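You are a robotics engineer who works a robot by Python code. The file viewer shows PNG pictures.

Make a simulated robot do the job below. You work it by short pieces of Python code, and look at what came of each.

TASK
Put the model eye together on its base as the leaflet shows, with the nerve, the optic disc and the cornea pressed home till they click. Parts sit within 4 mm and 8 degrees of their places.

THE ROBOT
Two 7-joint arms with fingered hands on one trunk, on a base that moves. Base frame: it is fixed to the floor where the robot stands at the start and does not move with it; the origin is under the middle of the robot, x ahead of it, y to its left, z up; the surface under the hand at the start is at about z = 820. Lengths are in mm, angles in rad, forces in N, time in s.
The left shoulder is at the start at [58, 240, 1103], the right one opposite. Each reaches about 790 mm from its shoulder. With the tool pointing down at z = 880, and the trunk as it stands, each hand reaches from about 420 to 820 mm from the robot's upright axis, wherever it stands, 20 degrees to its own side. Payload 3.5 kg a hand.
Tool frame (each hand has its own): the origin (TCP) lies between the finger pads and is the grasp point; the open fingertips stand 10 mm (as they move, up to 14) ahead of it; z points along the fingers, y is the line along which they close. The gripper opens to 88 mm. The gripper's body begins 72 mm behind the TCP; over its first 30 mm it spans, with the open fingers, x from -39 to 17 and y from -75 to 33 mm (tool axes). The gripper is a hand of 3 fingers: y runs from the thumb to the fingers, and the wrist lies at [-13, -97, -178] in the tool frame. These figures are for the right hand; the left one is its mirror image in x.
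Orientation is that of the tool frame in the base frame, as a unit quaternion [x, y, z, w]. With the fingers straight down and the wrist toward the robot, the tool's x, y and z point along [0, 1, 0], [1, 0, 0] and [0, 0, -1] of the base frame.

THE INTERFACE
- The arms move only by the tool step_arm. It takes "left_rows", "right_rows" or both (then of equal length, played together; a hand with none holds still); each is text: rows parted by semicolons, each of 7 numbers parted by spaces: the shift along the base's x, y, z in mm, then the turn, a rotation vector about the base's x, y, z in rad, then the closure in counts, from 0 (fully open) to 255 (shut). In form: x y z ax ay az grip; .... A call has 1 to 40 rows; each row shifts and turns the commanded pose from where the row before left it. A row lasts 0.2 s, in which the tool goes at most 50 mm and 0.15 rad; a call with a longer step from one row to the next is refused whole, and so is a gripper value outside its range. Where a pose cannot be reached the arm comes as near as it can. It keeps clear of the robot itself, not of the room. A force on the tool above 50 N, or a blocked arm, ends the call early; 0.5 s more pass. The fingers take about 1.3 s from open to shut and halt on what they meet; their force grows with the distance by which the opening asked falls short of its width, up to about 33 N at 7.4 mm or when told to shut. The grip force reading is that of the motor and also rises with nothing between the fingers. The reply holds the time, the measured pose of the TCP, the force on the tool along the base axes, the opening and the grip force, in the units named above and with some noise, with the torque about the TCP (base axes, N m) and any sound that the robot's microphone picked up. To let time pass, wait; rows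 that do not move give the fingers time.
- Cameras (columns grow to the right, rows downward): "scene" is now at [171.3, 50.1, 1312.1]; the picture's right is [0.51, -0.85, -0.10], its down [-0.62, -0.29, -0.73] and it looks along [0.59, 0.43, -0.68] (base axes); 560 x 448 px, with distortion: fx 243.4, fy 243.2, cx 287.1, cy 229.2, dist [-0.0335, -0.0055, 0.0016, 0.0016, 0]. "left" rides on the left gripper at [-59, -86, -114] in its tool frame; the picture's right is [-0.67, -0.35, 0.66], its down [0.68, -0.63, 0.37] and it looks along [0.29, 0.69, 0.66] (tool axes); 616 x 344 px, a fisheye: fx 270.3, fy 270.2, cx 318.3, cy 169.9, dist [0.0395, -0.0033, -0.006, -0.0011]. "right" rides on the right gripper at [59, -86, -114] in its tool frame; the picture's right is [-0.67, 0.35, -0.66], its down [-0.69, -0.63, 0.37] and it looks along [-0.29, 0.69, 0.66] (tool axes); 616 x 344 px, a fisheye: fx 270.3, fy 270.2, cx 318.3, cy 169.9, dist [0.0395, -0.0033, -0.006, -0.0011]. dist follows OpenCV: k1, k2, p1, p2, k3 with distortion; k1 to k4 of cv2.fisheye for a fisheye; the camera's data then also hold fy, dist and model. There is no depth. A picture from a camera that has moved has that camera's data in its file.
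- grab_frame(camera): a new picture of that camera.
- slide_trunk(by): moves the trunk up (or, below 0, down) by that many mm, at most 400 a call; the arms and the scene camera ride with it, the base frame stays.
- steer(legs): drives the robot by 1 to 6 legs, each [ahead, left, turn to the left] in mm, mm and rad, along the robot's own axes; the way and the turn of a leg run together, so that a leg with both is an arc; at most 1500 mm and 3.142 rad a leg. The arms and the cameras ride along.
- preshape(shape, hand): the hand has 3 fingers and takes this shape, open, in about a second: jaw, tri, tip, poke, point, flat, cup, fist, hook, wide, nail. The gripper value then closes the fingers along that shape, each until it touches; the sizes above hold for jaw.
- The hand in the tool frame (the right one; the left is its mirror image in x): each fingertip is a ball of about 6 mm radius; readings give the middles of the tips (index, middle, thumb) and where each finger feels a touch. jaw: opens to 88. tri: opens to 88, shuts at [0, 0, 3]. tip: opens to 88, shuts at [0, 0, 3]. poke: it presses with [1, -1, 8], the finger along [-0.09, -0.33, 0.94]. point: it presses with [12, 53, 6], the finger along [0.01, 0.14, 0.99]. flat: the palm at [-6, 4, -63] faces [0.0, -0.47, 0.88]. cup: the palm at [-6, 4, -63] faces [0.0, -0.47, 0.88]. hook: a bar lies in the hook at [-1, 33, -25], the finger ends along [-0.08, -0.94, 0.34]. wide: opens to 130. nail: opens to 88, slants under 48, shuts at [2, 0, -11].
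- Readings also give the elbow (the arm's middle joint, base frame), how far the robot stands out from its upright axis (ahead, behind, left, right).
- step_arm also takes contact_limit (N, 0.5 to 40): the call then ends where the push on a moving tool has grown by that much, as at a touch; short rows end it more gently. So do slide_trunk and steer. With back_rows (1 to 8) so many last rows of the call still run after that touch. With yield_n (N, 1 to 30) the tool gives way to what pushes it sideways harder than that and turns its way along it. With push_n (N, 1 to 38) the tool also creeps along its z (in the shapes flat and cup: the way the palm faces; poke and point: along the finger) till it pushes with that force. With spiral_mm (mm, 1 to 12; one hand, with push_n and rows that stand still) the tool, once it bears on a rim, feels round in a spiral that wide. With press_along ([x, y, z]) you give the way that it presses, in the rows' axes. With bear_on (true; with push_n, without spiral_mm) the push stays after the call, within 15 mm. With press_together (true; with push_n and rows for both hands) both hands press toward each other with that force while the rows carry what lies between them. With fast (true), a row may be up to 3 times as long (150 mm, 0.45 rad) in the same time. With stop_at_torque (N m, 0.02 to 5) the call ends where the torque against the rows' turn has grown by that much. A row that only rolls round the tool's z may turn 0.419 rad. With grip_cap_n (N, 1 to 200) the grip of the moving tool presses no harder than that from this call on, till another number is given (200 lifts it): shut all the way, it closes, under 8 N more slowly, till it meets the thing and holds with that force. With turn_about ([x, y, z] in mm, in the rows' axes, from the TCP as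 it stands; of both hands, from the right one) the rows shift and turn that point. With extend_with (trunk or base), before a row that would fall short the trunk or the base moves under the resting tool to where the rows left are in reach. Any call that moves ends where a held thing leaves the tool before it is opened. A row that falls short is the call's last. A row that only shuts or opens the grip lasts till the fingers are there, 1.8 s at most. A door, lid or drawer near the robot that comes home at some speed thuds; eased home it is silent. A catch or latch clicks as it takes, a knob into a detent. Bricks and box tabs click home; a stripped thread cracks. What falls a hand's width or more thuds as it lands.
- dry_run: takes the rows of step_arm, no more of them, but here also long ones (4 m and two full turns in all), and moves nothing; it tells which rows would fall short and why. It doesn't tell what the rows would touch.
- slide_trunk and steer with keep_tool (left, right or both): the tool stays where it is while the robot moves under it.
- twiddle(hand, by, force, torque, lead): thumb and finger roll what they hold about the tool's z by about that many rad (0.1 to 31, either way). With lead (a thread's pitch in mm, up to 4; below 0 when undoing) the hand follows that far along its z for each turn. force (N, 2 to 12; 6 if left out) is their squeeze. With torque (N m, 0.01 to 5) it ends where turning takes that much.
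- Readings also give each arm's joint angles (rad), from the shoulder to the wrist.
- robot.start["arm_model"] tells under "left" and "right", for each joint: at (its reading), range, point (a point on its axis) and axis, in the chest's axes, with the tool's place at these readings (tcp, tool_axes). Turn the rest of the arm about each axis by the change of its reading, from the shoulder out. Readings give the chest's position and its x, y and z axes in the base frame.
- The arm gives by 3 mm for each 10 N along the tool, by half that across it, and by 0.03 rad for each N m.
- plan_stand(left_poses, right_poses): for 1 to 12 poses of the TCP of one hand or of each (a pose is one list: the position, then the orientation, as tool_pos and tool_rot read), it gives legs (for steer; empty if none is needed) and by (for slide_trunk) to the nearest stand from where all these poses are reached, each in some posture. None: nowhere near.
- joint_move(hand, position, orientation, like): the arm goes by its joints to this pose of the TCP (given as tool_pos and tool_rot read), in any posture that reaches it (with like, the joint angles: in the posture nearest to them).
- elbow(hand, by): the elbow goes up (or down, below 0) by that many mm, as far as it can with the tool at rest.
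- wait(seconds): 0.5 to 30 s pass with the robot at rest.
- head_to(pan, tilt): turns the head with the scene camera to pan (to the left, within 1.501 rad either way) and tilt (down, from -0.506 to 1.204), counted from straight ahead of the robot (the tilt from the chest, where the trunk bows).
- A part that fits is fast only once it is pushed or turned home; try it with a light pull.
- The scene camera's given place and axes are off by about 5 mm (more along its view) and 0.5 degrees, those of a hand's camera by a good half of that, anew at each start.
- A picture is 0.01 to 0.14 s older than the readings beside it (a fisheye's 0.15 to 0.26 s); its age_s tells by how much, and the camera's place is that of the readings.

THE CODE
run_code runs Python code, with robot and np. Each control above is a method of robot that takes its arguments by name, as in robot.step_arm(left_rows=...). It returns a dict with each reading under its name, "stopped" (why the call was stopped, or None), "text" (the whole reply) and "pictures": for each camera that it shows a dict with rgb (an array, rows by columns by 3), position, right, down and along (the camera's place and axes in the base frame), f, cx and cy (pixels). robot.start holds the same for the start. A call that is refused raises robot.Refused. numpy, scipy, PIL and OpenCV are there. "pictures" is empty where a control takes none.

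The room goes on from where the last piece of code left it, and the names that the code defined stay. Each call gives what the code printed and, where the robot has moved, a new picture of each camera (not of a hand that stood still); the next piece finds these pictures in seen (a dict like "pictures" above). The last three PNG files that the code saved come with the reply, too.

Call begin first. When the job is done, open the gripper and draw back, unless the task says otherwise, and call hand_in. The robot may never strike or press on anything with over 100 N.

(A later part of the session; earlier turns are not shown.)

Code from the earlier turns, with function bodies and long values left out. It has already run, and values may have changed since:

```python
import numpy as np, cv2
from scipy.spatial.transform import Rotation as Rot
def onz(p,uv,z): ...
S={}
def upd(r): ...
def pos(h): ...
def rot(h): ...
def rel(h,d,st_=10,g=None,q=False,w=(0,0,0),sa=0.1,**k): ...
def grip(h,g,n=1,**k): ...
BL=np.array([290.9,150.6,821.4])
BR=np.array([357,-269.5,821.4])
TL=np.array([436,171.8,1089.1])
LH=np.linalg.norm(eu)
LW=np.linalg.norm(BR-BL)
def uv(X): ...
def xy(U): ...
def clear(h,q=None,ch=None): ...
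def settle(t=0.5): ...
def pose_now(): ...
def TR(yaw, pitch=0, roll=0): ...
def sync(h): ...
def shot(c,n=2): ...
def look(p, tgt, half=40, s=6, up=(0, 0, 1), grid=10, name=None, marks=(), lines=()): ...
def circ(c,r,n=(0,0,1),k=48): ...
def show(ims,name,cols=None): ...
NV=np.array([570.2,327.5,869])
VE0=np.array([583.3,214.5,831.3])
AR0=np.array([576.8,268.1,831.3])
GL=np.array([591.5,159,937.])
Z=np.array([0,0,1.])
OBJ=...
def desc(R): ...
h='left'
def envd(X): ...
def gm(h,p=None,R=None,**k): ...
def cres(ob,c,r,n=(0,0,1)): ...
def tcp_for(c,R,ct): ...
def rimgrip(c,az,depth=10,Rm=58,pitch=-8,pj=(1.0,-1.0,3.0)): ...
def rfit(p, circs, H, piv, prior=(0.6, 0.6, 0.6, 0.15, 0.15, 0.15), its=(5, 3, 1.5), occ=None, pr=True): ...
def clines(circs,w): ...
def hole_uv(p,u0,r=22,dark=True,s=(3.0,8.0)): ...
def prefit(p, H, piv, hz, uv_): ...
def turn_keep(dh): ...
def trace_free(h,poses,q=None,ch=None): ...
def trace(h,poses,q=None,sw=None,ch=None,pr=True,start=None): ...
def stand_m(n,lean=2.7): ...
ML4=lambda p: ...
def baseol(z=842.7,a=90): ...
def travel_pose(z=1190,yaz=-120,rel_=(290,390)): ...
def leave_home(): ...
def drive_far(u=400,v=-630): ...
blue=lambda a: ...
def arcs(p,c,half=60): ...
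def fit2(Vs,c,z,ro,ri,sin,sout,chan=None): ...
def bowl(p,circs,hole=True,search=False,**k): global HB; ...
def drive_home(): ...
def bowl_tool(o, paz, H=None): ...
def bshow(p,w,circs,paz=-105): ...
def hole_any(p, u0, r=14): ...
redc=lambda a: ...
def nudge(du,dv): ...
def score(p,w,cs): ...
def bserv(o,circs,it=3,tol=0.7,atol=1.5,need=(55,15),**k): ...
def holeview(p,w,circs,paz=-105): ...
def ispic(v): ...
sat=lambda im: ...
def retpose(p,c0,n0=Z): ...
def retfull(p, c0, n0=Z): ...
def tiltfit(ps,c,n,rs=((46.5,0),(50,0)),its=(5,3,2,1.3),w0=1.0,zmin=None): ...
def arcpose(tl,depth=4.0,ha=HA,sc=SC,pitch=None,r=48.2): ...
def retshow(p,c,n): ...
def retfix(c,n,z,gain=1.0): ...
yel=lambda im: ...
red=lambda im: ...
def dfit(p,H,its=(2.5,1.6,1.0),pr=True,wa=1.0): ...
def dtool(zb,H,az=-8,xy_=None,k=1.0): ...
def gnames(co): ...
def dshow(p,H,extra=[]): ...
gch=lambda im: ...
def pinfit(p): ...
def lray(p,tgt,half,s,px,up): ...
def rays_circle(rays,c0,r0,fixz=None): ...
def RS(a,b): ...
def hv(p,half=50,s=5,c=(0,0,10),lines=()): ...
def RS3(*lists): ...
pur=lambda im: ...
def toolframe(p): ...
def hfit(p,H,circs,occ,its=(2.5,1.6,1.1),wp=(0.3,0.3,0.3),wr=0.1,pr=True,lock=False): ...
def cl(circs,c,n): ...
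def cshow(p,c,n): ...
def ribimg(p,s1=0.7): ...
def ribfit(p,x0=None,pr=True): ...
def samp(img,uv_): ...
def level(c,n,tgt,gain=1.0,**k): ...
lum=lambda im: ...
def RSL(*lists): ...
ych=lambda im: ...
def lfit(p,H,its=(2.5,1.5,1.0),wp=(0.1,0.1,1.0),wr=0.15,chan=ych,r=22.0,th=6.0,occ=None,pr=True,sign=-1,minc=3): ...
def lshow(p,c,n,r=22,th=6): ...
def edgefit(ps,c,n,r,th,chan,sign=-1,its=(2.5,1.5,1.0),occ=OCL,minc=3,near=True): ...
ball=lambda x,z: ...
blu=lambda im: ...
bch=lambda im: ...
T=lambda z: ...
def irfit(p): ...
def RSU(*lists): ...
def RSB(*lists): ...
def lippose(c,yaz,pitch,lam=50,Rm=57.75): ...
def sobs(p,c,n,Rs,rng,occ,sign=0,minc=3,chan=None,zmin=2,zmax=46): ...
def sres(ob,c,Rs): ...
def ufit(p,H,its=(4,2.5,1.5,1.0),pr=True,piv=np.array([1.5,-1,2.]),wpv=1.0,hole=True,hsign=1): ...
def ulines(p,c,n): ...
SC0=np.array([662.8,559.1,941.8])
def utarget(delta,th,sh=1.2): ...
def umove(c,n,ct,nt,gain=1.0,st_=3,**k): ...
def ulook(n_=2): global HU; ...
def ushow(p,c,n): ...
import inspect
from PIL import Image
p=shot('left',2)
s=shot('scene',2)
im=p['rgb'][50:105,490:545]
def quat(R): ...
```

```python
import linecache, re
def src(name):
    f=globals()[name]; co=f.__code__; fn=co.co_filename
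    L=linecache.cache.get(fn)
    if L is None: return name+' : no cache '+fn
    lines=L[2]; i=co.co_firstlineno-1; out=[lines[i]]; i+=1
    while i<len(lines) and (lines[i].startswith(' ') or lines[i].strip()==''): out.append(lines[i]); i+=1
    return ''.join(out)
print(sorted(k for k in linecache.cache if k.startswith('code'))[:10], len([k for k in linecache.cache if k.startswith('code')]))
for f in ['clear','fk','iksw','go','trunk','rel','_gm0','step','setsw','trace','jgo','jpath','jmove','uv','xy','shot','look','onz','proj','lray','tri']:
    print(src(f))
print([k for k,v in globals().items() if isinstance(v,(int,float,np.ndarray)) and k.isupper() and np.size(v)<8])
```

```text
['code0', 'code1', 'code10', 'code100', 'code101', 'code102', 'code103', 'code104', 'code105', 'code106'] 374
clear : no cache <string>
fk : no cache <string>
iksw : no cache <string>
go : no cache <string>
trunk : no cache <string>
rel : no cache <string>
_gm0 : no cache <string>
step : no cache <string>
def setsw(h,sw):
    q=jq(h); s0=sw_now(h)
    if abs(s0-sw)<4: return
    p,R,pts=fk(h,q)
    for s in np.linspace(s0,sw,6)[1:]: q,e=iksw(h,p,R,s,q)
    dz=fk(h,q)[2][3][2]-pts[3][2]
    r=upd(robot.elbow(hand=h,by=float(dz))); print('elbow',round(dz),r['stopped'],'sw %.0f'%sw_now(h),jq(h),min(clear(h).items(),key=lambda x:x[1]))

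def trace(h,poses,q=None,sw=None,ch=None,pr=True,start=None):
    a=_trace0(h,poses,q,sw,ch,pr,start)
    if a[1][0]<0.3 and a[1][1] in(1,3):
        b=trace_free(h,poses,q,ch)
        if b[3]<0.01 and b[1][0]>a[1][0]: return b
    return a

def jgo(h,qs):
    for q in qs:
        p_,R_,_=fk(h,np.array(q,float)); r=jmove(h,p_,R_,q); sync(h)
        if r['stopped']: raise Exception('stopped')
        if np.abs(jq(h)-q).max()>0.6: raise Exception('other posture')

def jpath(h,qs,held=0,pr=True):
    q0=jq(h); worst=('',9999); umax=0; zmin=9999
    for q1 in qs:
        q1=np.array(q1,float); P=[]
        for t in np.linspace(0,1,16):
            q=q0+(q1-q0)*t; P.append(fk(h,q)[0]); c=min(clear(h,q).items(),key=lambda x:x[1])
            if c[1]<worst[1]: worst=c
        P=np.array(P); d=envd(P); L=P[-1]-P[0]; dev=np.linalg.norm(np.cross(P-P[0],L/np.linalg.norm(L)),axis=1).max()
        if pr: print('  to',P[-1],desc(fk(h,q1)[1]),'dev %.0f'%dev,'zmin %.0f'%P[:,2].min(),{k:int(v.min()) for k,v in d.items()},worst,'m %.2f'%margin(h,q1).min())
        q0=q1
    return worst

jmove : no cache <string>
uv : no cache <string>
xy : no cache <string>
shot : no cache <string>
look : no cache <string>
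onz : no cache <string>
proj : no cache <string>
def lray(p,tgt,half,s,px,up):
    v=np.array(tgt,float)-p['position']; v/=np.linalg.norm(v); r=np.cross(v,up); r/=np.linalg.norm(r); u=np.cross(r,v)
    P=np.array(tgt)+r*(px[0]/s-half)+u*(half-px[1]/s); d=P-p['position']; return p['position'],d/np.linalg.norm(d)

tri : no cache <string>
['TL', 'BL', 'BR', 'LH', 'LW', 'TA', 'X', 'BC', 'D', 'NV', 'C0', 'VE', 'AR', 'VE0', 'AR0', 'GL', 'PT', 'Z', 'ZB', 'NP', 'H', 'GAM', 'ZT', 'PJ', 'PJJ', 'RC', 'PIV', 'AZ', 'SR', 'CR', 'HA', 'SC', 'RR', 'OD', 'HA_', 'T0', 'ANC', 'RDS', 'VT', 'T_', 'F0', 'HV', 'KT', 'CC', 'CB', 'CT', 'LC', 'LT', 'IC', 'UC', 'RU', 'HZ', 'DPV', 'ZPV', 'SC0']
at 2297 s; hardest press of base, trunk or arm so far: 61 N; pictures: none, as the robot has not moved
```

```python
alltxt={k:''.join(linecache.cache[k][2]) for k in linecache.cache if k.startswith('code')}
def fsrc(name,last=True):
    hits=[]
    for k in sorted(alltxt,key=lambda x:int(x[4:])):
        t=alltxt[k]
        for m in re.finditer(r'(?m)^(?:.*\'\'\')?def '+re.escape(name)+r'\(',t):
            ls=t[m.start():].split('\n'); out=[ls[0]]
            for l in ls[1:]:
                if l.startswith(' '): out.append(l)
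                else: break
            hits.append((k,'\n'.join(out)))
    if not hits: return name+': none'
    return '# '+hits[-1][0]+' (%d defs)\n'%len(hits)+hits[-1][1]
for f in ['clear','envd','fk','iksw','sw_now','go','trunk','rel','gm','step','trace','trace_free','jmove','uv','xy','shot','look','onz','proj','tri','grip','settle','sync','margin','chest','TR','desc']:
    print(fsrc(f))
```

```text
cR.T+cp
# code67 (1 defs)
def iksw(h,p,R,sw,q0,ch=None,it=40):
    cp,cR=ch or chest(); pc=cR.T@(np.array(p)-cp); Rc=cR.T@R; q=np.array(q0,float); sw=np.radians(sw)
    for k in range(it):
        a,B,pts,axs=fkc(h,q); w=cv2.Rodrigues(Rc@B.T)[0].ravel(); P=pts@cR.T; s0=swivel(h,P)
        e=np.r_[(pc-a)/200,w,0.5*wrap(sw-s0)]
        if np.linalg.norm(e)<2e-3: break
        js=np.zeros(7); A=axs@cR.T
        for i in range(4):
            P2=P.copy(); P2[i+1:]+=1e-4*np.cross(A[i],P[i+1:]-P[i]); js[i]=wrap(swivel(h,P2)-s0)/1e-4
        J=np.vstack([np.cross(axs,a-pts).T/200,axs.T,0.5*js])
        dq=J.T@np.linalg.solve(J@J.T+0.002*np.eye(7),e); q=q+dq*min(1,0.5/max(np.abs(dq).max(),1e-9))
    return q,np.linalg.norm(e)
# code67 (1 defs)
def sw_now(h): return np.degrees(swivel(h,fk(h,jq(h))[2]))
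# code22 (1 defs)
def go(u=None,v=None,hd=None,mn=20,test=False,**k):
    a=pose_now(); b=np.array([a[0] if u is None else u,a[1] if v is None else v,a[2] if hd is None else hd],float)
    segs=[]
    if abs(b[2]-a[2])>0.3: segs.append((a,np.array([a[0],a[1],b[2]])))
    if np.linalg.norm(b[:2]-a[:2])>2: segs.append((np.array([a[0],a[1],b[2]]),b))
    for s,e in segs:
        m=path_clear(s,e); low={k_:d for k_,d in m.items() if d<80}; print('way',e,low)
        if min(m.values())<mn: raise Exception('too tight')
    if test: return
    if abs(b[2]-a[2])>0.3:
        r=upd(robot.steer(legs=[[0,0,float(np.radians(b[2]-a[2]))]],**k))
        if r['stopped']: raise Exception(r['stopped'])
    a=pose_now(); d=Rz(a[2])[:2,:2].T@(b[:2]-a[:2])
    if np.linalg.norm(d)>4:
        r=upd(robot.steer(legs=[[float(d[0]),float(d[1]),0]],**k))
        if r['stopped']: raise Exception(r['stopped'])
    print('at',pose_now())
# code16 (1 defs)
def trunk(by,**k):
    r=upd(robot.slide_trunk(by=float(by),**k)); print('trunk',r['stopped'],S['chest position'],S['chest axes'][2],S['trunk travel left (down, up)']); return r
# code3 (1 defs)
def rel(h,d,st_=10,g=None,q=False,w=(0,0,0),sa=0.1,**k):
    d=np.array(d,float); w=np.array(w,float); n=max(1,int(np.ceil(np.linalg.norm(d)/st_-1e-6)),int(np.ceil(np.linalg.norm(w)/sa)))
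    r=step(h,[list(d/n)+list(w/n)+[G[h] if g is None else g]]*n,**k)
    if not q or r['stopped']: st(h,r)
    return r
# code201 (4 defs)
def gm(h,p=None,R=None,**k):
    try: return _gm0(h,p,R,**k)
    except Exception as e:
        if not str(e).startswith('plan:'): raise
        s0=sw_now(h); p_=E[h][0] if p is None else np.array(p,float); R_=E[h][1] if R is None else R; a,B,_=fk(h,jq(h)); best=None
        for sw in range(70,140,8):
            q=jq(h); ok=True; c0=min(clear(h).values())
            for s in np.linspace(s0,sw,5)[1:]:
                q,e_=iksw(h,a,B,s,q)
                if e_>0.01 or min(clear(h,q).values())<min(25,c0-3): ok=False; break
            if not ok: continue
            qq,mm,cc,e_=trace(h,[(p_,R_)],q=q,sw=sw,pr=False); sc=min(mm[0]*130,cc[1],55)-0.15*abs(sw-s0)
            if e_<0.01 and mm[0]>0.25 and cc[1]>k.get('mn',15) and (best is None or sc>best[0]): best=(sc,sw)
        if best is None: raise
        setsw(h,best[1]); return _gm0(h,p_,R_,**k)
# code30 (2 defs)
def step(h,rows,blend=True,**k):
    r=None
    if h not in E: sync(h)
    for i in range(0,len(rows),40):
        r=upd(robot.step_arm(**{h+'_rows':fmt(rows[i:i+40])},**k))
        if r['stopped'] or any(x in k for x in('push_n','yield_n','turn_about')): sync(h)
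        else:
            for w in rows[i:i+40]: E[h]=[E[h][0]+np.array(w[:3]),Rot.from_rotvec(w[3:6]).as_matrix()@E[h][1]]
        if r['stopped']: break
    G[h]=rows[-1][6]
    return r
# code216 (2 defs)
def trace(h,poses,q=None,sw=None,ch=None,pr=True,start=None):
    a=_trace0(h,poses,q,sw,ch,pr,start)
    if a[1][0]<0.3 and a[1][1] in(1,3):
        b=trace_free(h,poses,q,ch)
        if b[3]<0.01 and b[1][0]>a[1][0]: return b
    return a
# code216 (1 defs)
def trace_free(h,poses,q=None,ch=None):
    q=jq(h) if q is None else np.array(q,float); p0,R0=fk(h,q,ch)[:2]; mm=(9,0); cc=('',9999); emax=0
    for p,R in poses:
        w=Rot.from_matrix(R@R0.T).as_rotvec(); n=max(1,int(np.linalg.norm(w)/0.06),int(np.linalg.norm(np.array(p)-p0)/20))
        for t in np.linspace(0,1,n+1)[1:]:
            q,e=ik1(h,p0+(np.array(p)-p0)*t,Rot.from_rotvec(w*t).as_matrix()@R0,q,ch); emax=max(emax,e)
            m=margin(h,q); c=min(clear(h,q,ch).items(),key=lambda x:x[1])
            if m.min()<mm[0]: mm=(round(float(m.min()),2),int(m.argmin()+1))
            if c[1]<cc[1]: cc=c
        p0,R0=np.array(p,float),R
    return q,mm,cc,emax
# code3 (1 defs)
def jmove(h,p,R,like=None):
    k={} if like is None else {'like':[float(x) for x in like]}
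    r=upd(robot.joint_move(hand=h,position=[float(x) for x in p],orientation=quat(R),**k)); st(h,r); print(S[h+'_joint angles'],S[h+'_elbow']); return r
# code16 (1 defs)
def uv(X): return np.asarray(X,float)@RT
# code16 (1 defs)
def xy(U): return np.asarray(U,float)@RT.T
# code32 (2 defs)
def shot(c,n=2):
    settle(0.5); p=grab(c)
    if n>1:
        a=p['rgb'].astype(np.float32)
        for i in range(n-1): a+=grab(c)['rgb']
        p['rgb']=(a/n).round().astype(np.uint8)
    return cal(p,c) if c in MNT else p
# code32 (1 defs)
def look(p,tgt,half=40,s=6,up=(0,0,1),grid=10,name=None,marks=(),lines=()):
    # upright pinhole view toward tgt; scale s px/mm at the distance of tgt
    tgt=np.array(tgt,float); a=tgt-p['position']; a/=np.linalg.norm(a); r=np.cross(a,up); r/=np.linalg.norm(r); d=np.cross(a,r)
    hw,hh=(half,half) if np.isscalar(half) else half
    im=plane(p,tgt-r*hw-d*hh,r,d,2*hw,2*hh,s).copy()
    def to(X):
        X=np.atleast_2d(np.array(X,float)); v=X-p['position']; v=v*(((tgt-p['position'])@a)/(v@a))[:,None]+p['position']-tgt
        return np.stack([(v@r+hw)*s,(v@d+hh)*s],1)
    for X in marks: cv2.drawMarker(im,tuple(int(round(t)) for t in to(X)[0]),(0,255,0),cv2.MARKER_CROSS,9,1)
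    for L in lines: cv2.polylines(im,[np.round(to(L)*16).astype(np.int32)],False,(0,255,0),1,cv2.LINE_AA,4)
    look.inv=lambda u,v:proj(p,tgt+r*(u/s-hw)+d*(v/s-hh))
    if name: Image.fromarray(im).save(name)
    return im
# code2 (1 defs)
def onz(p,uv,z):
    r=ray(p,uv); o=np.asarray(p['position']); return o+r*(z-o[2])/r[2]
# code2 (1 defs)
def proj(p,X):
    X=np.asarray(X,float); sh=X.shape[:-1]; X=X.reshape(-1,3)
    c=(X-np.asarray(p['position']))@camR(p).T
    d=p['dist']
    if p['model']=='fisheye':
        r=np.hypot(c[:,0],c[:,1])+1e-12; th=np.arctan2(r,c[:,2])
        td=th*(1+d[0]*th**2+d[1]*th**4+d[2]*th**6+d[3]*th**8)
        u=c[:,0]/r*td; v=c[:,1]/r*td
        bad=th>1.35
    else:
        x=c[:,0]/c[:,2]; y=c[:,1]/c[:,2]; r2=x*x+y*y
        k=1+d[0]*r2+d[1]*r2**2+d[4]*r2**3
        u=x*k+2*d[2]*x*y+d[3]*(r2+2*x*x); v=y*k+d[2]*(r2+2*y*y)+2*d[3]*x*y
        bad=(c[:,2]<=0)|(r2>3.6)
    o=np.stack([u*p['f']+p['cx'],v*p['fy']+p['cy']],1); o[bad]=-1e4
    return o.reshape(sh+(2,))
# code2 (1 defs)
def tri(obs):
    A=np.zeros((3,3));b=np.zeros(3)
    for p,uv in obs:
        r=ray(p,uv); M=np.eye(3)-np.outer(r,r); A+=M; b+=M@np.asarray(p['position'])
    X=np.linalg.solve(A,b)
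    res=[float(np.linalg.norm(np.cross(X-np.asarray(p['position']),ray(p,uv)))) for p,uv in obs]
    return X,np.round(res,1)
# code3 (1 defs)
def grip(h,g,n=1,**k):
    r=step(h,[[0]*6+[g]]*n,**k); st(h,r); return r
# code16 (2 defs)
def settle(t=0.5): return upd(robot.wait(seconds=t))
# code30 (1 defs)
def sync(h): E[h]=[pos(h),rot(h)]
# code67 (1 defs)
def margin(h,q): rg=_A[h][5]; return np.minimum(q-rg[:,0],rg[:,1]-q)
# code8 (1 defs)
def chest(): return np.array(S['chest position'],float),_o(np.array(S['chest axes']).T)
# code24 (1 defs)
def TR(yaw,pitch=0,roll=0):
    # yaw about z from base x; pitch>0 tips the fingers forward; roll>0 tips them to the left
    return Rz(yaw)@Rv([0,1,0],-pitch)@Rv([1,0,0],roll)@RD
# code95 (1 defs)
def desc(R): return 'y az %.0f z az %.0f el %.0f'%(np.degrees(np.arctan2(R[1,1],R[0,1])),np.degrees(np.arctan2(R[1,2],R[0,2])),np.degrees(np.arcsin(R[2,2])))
at 2297 s; hardest press of base, trunk or arm so far: 61 N; pictures: none, as the robot has not moved
```

```python
for f in ['clear','envd','path_clear','body_pts','fk','fkc','swivel','ik1','pose_now','_gm0','upd','st']:
    print(fsrc(f))
print(OBJ, TL,BL,BR,LH,LW)
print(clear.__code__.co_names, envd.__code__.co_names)
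```

```text
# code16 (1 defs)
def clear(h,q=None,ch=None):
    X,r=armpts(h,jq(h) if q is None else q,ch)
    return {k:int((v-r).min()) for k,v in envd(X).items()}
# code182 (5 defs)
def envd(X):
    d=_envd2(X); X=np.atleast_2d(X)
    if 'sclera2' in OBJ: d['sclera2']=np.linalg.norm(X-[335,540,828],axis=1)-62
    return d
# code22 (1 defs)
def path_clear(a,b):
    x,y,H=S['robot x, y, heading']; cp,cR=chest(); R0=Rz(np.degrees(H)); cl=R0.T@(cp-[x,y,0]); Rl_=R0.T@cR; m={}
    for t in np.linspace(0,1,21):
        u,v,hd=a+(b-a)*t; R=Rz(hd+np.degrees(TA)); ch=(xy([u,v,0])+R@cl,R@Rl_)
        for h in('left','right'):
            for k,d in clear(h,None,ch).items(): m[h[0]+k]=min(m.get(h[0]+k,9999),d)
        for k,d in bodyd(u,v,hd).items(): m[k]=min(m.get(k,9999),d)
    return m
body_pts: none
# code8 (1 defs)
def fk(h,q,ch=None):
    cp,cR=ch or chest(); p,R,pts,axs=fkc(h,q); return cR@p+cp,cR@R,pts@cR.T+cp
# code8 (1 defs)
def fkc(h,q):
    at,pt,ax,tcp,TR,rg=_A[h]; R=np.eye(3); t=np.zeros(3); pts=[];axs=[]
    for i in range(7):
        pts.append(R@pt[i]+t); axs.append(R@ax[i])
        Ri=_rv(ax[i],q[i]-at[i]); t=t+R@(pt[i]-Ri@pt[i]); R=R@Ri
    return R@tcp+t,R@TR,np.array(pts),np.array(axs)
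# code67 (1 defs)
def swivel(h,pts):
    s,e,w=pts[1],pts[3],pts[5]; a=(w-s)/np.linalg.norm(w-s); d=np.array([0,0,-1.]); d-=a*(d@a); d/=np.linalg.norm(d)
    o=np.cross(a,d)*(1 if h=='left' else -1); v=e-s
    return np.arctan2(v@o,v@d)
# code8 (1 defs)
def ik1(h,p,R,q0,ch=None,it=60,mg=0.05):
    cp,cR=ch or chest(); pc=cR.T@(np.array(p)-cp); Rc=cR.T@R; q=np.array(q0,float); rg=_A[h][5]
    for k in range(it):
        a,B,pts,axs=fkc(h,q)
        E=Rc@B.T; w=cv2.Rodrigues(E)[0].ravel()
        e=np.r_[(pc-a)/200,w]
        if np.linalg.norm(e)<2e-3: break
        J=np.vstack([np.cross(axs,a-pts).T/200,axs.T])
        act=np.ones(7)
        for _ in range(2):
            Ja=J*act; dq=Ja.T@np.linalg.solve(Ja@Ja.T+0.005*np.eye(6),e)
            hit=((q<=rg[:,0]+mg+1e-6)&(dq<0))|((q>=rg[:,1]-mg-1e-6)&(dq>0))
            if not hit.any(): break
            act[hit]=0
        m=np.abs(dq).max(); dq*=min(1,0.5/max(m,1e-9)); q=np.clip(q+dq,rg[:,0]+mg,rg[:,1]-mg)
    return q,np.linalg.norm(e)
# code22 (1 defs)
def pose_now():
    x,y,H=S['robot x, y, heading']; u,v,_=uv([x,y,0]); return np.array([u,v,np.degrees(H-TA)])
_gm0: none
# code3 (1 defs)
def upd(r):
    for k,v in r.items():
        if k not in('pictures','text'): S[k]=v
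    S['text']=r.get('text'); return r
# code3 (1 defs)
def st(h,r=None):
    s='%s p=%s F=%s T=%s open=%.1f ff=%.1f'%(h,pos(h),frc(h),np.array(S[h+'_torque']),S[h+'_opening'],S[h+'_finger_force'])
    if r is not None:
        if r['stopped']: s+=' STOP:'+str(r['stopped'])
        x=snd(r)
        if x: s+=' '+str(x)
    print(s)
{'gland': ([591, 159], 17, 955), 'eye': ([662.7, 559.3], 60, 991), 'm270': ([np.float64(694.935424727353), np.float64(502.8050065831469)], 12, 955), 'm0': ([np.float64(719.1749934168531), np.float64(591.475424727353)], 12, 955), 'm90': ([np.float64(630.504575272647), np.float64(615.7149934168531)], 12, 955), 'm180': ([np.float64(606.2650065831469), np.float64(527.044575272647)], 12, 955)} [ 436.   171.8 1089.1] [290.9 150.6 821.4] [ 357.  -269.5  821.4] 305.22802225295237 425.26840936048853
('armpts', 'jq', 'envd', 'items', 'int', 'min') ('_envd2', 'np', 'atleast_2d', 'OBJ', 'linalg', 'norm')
at 2297 s; hardest press of base, trunk or arm so far: 61 N; pictures: none, as the robot has not moved
```

```python
for k in sorted(alltxt,key=lambda x:int(x[4:])):
    t=alltxt[k]
    for m in re.finditer(r'(?m)^(?:.*\'\'\')?def (envd|bodyd|armpts|boxd)\(',t):
        ls=t[m.start():].split('\n'); out=[ls[0]]
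        for l in ls[1:]:
            if l.startswith(' '): out.append(l)
            else: break
        print('#',k); print('\n'.join(out))
print(fsrc('gm')[:0]); 
hits=[k for k in alltxt if 'def gm(' in alltxt[k]]; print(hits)
t=alltxt[sorted(hits,key=lambda x:int(x[4:]))[-2]]; i=t.index('def gm('); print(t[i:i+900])
print(uv([-44,930,0]), pose_now())
```

```text
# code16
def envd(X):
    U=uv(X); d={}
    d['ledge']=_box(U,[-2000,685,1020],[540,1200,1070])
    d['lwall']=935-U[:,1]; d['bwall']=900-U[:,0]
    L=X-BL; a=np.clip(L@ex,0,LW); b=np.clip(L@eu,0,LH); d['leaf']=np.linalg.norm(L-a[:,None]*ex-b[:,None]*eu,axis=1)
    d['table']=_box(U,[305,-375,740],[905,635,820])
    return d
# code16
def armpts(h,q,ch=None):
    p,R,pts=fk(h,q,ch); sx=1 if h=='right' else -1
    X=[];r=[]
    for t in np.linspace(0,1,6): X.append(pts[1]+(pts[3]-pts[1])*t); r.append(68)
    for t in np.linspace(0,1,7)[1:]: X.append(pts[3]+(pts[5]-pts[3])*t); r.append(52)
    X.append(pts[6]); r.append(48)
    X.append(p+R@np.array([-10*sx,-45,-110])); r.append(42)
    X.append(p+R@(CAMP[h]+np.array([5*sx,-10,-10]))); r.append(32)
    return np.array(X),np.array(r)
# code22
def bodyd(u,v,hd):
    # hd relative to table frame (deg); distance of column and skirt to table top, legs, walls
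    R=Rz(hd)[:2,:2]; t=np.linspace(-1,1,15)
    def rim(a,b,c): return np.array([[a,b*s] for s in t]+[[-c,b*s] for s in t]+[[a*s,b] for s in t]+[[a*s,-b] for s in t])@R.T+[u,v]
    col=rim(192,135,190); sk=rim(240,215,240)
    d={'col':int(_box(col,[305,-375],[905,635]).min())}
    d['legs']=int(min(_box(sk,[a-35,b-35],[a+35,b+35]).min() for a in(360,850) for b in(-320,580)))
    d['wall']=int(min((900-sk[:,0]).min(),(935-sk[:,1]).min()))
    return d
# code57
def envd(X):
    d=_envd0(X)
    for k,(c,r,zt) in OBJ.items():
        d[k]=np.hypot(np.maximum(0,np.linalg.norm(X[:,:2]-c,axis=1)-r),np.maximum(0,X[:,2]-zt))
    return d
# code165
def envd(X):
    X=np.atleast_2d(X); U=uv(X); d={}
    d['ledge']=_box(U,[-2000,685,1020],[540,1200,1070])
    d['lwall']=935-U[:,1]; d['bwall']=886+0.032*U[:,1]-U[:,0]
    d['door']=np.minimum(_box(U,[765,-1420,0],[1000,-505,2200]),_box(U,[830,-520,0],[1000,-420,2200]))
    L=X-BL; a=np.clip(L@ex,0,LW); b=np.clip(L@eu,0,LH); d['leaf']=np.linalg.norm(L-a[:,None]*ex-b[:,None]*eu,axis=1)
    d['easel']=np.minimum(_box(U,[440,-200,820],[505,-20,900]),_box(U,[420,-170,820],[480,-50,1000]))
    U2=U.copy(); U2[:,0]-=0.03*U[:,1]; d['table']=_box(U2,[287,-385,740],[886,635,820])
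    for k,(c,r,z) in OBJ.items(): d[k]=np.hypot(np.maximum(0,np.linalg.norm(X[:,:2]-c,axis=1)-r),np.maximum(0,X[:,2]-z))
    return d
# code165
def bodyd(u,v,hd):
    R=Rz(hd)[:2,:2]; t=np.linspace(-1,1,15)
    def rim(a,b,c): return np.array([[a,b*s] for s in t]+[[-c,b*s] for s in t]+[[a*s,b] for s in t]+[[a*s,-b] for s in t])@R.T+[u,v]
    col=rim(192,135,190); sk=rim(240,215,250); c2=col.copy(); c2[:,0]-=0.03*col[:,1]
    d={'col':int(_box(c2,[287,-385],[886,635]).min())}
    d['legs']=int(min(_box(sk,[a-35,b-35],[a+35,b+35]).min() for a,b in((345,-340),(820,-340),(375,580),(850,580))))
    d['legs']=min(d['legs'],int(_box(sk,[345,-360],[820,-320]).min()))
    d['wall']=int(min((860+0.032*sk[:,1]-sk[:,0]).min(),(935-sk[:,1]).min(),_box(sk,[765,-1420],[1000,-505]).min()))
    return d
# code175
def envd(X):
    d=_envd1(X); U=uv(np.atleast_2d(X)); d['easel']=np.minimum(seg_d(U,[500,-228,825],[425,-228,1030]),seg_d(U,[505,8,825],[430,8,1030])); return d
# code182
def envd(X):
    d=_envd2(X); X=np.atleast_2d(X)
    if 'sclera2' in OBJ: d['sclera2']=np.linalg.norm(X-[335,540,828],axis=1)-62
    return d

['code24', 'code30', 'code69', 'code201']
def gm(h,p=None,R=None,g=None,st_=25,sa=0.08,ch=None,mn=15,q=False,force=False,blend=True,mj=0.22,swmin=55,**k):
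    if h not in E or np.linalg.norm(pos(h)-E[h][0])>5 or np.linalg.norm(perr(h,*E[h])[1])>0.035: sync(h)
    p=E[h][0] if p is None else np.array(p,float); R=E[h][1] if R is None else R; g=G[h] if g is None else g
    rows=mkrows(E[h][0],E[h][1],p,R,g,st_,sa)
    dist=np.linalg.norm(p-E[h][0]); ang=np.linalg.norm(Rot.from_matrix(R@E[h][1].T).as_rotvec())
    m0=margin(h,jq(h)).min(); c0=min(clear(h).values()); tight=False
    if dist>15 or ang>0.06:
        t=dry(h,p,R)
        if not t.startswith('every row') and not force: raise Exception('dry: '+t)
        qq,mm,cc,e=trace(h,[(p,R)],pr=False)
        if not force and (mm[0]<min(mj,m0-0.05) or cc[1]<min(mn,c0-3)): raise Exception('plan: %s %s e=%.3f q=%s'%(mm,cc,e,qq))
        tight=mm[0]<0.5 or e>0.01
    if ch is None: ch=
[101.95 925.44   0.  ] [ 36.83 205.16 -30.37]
at 2297 s; hardest press of base, trunk or arm so far: 61 N; pictures: none, as the robot has not moved
```

```python
sync(h); grip(h,100,1,grip_cap_n=200)
gm(h,pos(h)+[0,0,25]); 
gm(h,xy([600,560,1085]))
p1=shot('left',3)
upd(robot.head_to(pan=1.5,tilt=1.1)); s1=shot('scene',2)
DM=np.array([-44,930,50.])
show([look(p1,DM,200,2.2),look(s1,DM,200,2.2)],'a.png')
```

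```text
left p=[ 667.9  588.5 1058.5] F=[-0.1 -0.3  0.3] T=[ 0.03  0.   -0.01] open=53.3 ff=0.0
err 1.0 mm 0.0 deg q [ 2.1   1.36 -2.16  0.75 -1.74  2.12  0.62] sw 121 ('bwall', 81) left p=[ 668.6  588.4 1084.2] F=[-0.2 -0.6 -0.3] T=[-0.01  0.   -0.02] open=53.7 ff=0.0
err 2.0 mm 0.3 deg q [ 2.45  2.08 -2.03  1.62 -2.42  2.54  0.65] sw 85 ('ledge', 78) left p=[ 505.9  645.2 1084.5] F=[-0.3 -0.6 -0.4] T=[ 0.03 -0.02 -0.01] open=53.7 ff=0.0
at 2304 s; hardest press of base, trunk or arm so far: 61 N; pictures: scene, left, a.png
```

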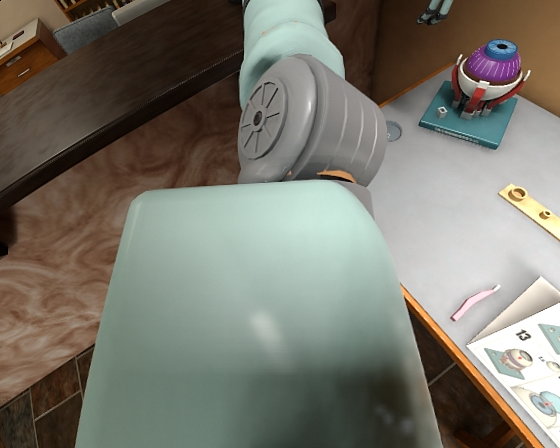

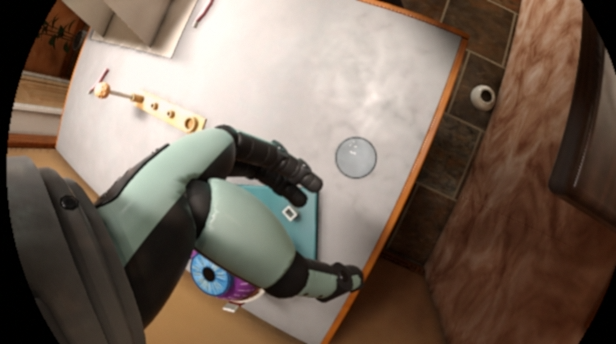

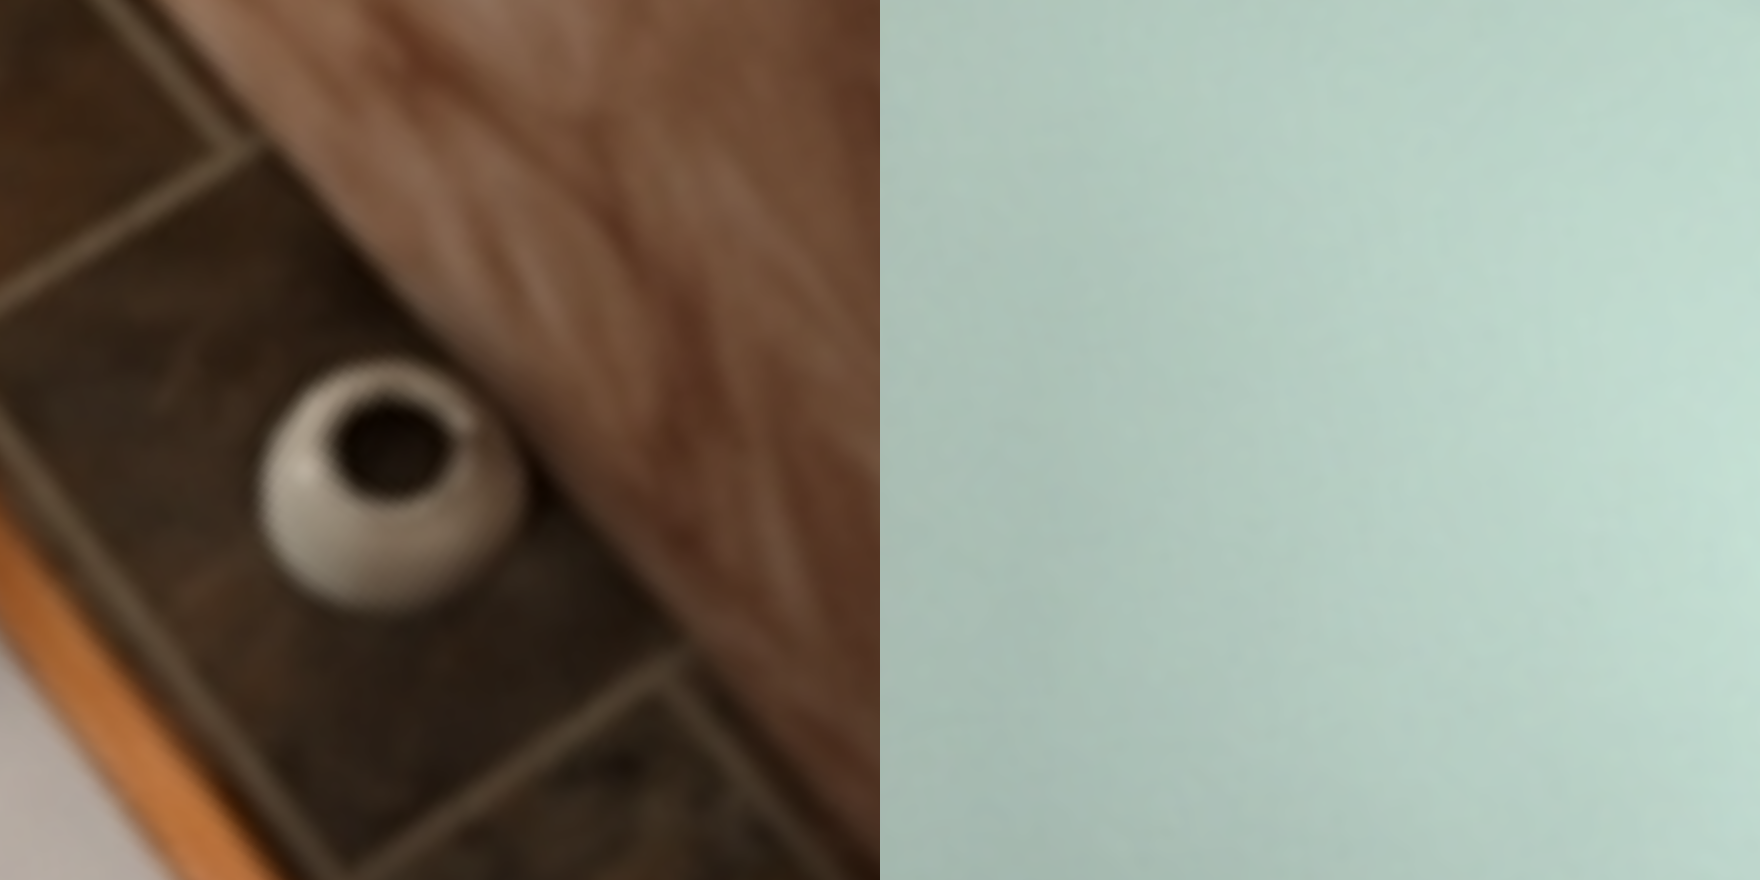

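```python
def lz(p,tgt,half,s,px,z,up=(0,0,1)):
    o,d=lray(p,tgt,half,s,px,np.array(up,float)); return o+d*(z-o[2])/d[2]
print('hole',uv(lz(p1,DM,200,2.2,(392,448),49)))
print('wall',[uv(lz(p1,DM,200,2.2,px,0)) for px in ((175,30),(272,142),(690,650),(855,860))])
print(NV,VE0,AR0,GL)
upd(robot.head_to(pan=1.0,tilt=0.7))
OBJ.pop('sclera2',None)
print(desc(rot(h)))
gm(h,[560,480,1110],TR(-90,-30))
gm(h,[560,300,1040],TR(-80,-20))
p2=shot('left',3)
RK=np.array([592,260,830.])
show([look(p2,RK,(150,90),5.5,up=(1,0,0))],'a.png')
```

```text
hole [ 91.38 906.04  49.  ]
wall [array([-183.4 ,  976.33,    0.  ]), array([-99.32, 975.69,   0.  ]), array([237.32, 965.13,   0.  ]), array([358.6 , 958.54,   0.  ])]
[570.2 327.5 869. ] [583.3 214.5 831.3] [576.8 268.1 831.3] [591.5 159.  937. ]
y az -109 z az 83 el -52
err 1.2 mm 0.3 deg q [ 2.42  1.73 -2.04  1.6  -1.76  2.02  1.54] sw 99 ('ledge', 163) left p=[ 559.1  480.6 1110.4] F=[ 0.6  0.5 -0.3] T=[-0.01  0.04  0.  ] open=53.7 ff=0.1
err 3.4 mm 0.1 deg q [ 2.15  1.45 -1.88  1.76 -1.42  1.38  2.32] sw 111 ('leaf', 153) left p=[ 557.1  298.3 1039.6] F=[-1.   0.4  0.1] T=[0.02 0.01 0.01] open=53.7 ff=0.0
at 2313 s; hardest press of base, trunk or arm so far: 61 N; pictures: scene, left, a.png
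```

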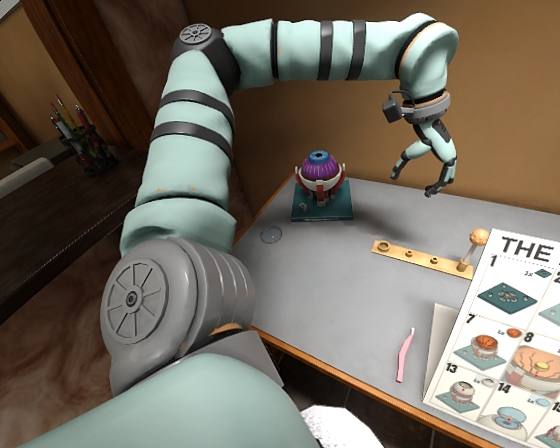

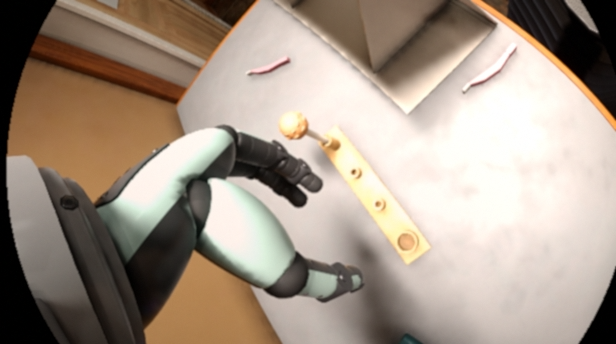

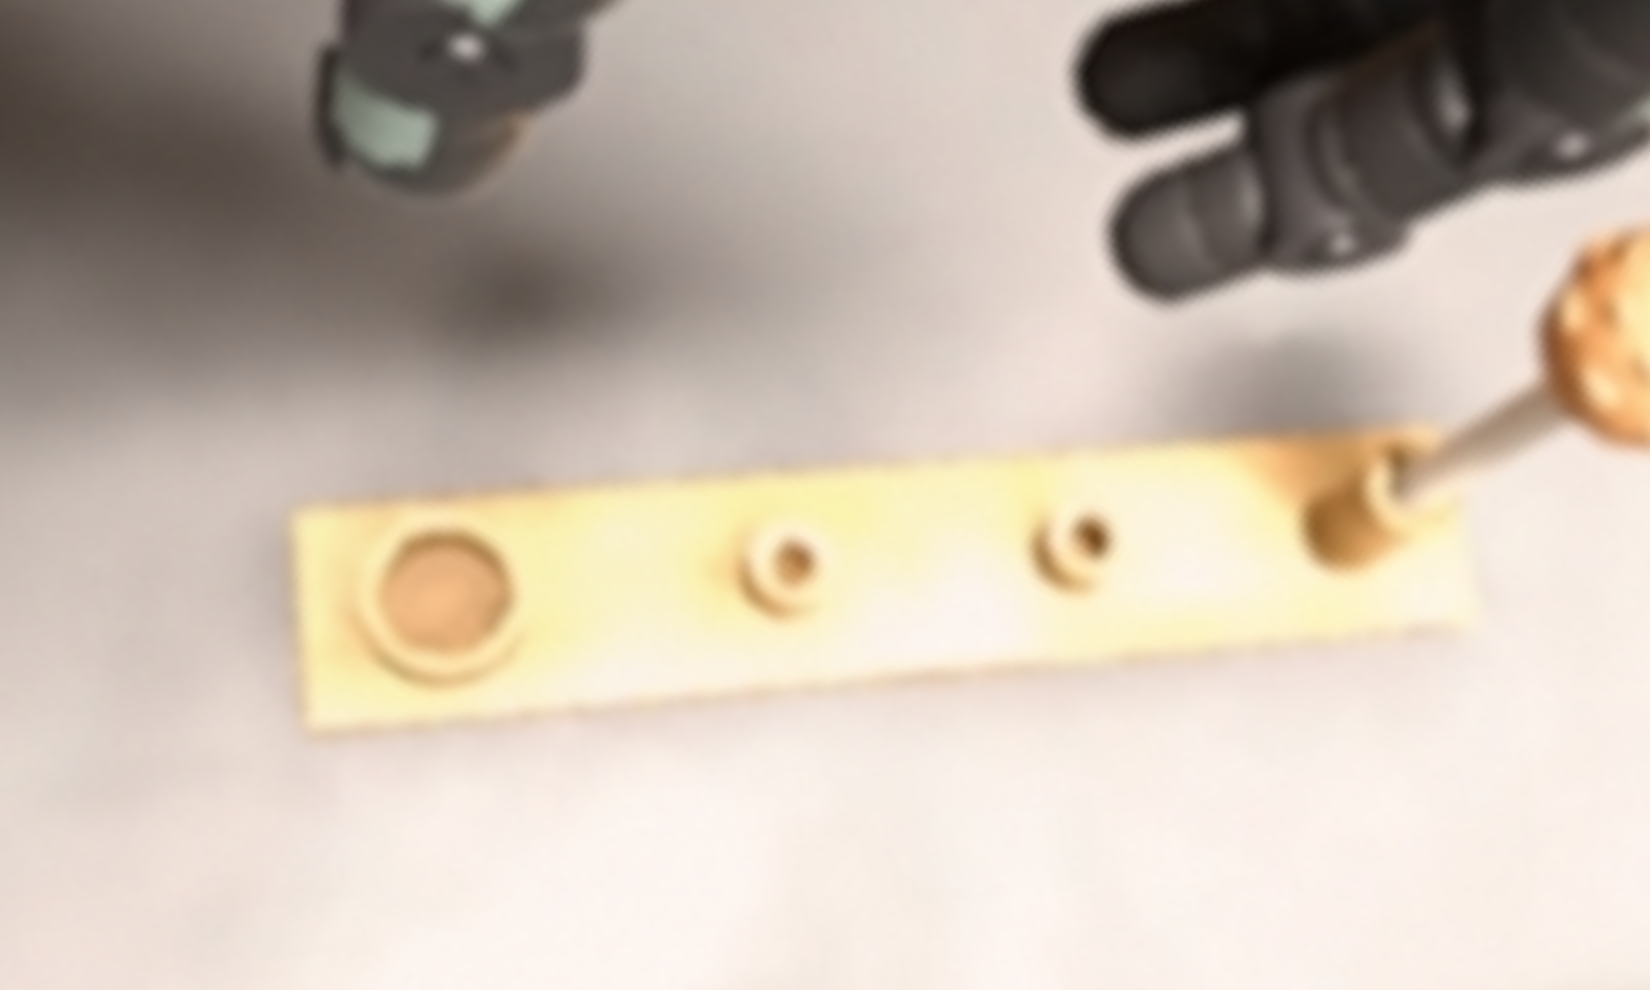

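```python
gm(h,[545,370,930],TR(-90,-20))
p3=shot('left',3); s3=shot('scene',3)
for zz in (826,):
    print([lz(p2,RK,150,5.5,(x,y+330),zz,up=(1,0,0)) for x,y in ((293,515),(305,735),(1472,625))])
NS=np.array([570.2,327.5,0])
L=[circ(NS+z*Z,15) for z in (826,836)]
show([look(p3,NS+830*Z,35,8,lines=L),look(s3,NS+830*Z,35,8,lines=L),look(p2,NS+830*Z,35,8,lines=L)],'a.png')
show([look(p3,[591.5,159,890],75,5),look(s3,[591.5,159,890],75,5)],'b.png')
```

```text
err 1.5 mm 0.8 deg q [ 1.9   1.61 -1.93  1.88 -1.42  1.15  2.07] sw 115 ('eye', 123) left p=[546.  371.  930.5] F=[ 0.5  0.1 -1.2] T=[ 0.01 -0.03  0.  ] open=53.7 ff=0.0
[array([584.41, 353.6 , 826.  ]), array([545.98, 348.86, 826.  ]), array([574.02, 132.34, 826.  ])]
at 2316 s; hardest press of base, trunk or arm so far: 61 N; pictures: scene, left, a.png, b.png
```

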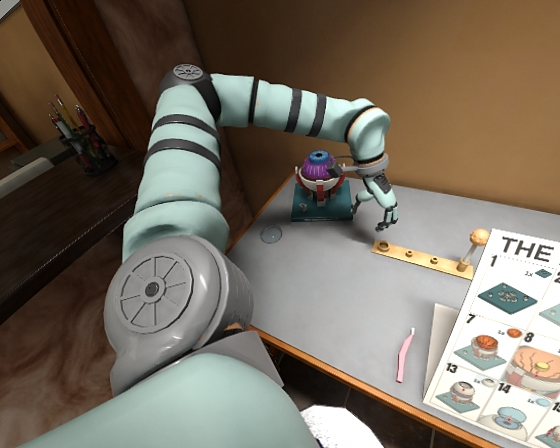

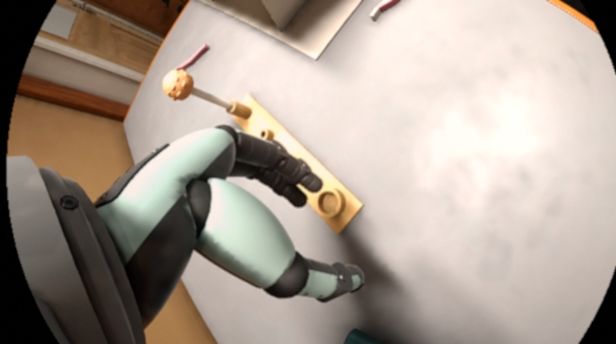

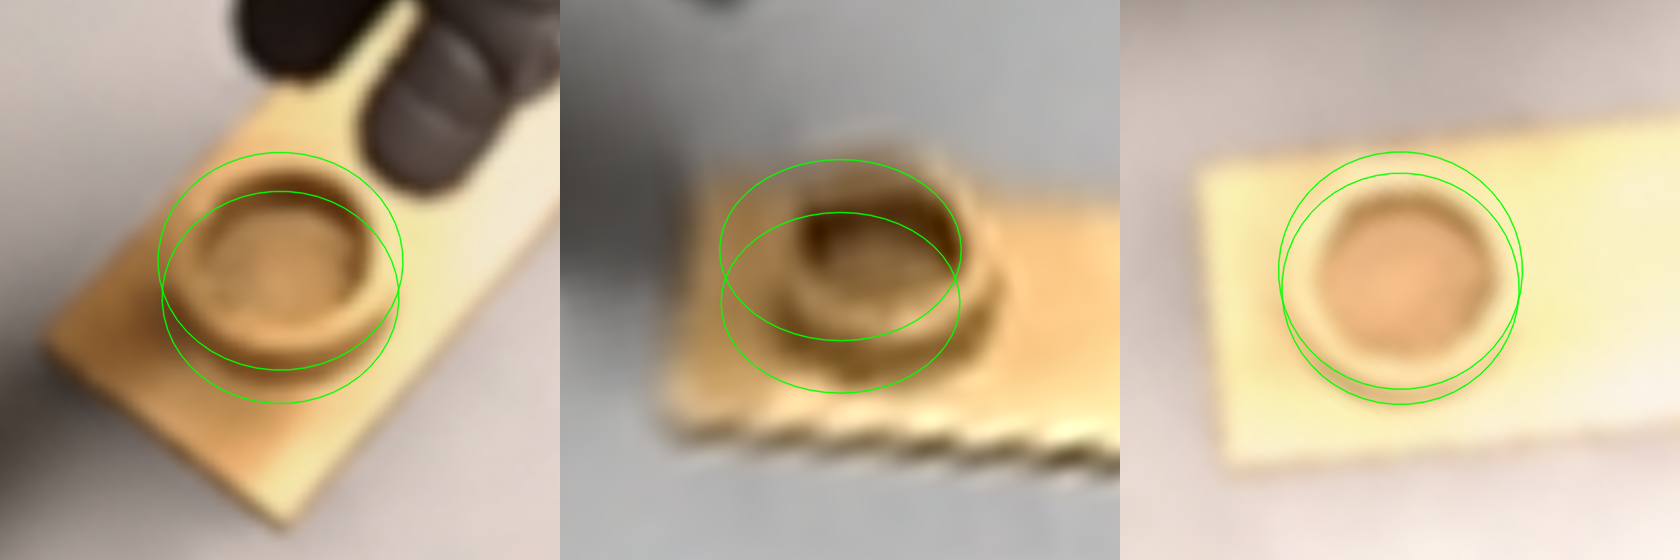

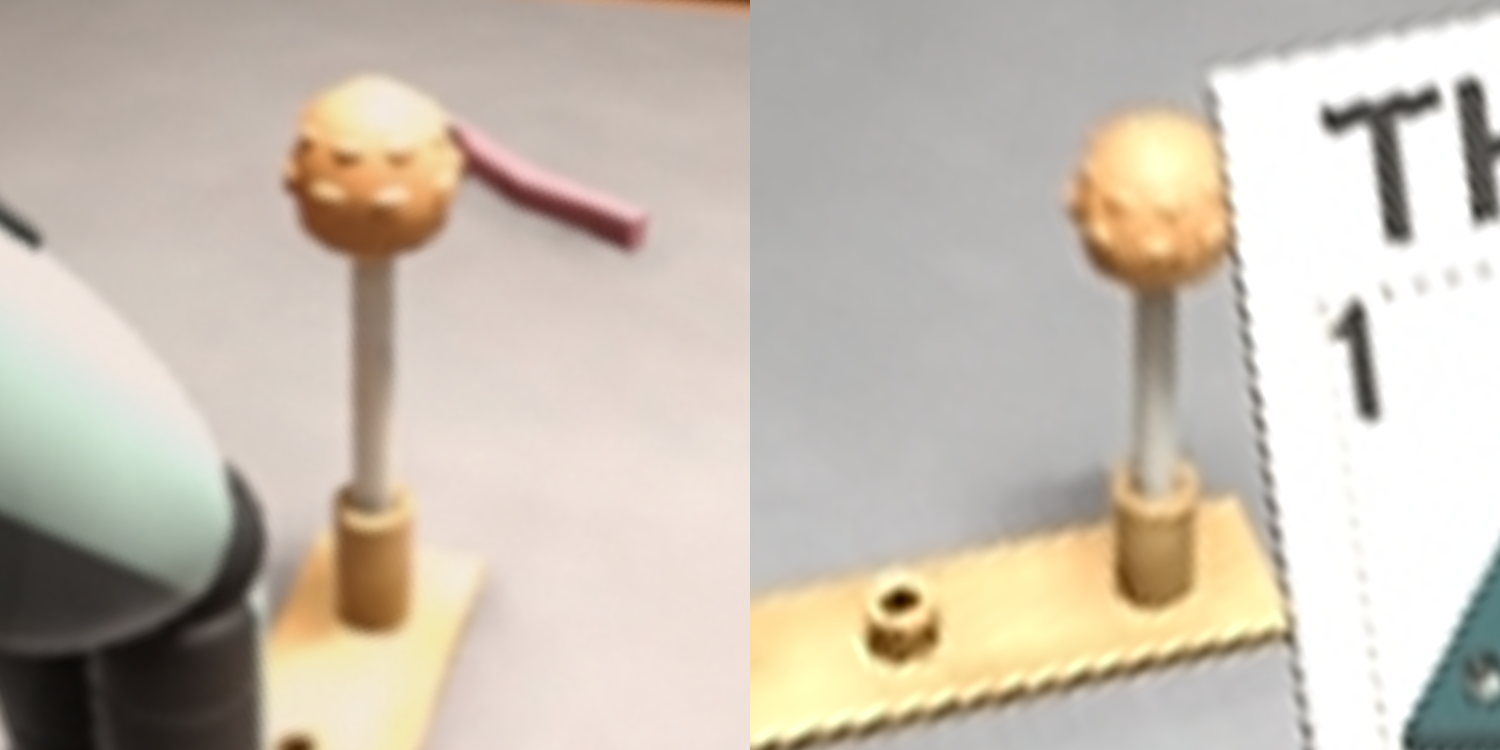

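```python
grip(h,255,1,grip_cap_n=5)
gm(h,[566,364,870],TR(-85,-5)); gm(h,[566,364,837.5],st_=8,contact_limit=4)
settle(); print(S['left_mean force'])
d=np.array([0.12,-1,0]); d/=np.linalg.norm(d)
rel(h,d*7,st_=3,contact_limit=3.5)
for i in range(9):
    rel(h,d*1.0,q=True); settle(); F=np.array(S['left_mean force']); print(pos(h),F,S.get('left_touch'))
    if np.linalg.norm(F)>3.5: break
p4=shot('left',2)
show([look(p4,NS+830*Z,35,8,lines=[circ(NS+z*Z,15) for z in (826,837.5)])],'a.png')
```

```text
left p=[544.9 369.8 931.2] F=[0.8 0.5 0.2] T=[-0.02 -0.02  0.  ] open=0.1 ff=4.9
err 0.5 mm 0.4 deg q [ 1.64  1.6  -1.87  1.78 -1.05  0.79  1.89] sw 120 ('eye', 60) left p=[565.8 364.  870.5] F=[-0.3  0.2  0.2] T=[0.02 0.04 0.  ] open=0.1 ff=4.9
err 1.4 mm 0.3 deg q [ 1.61  1.55 -1.93  1.76 -0.98  0.7   1.84] sw 123 ('eye', 44) left p=[565.  363.2 838. ] F=[ 0.  -0.4  0. ] T=[ 0.   -0.04  0.02] open=0.1 ff=4.7
[0.34, 0.15, 0.0]
left p=[565.8 357.9 836.9] F=[0.5 1.2 0.3] T=[ 0.01  0.01 -0.01] open=0.1 ff=4.9
[565.3 356.2 838.5] [-0.11  1.79  0.72] [None, [7.2, 17.1, -1.7], None]
[565.6 355.6 837.1] [-0.57  2.8   2.23] [None, [8.0, 17.2, -2.0], None]
at 2326 s; hardest press of base, trunk or arm so far: 61 N; pictures: scene, left, a.png
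```

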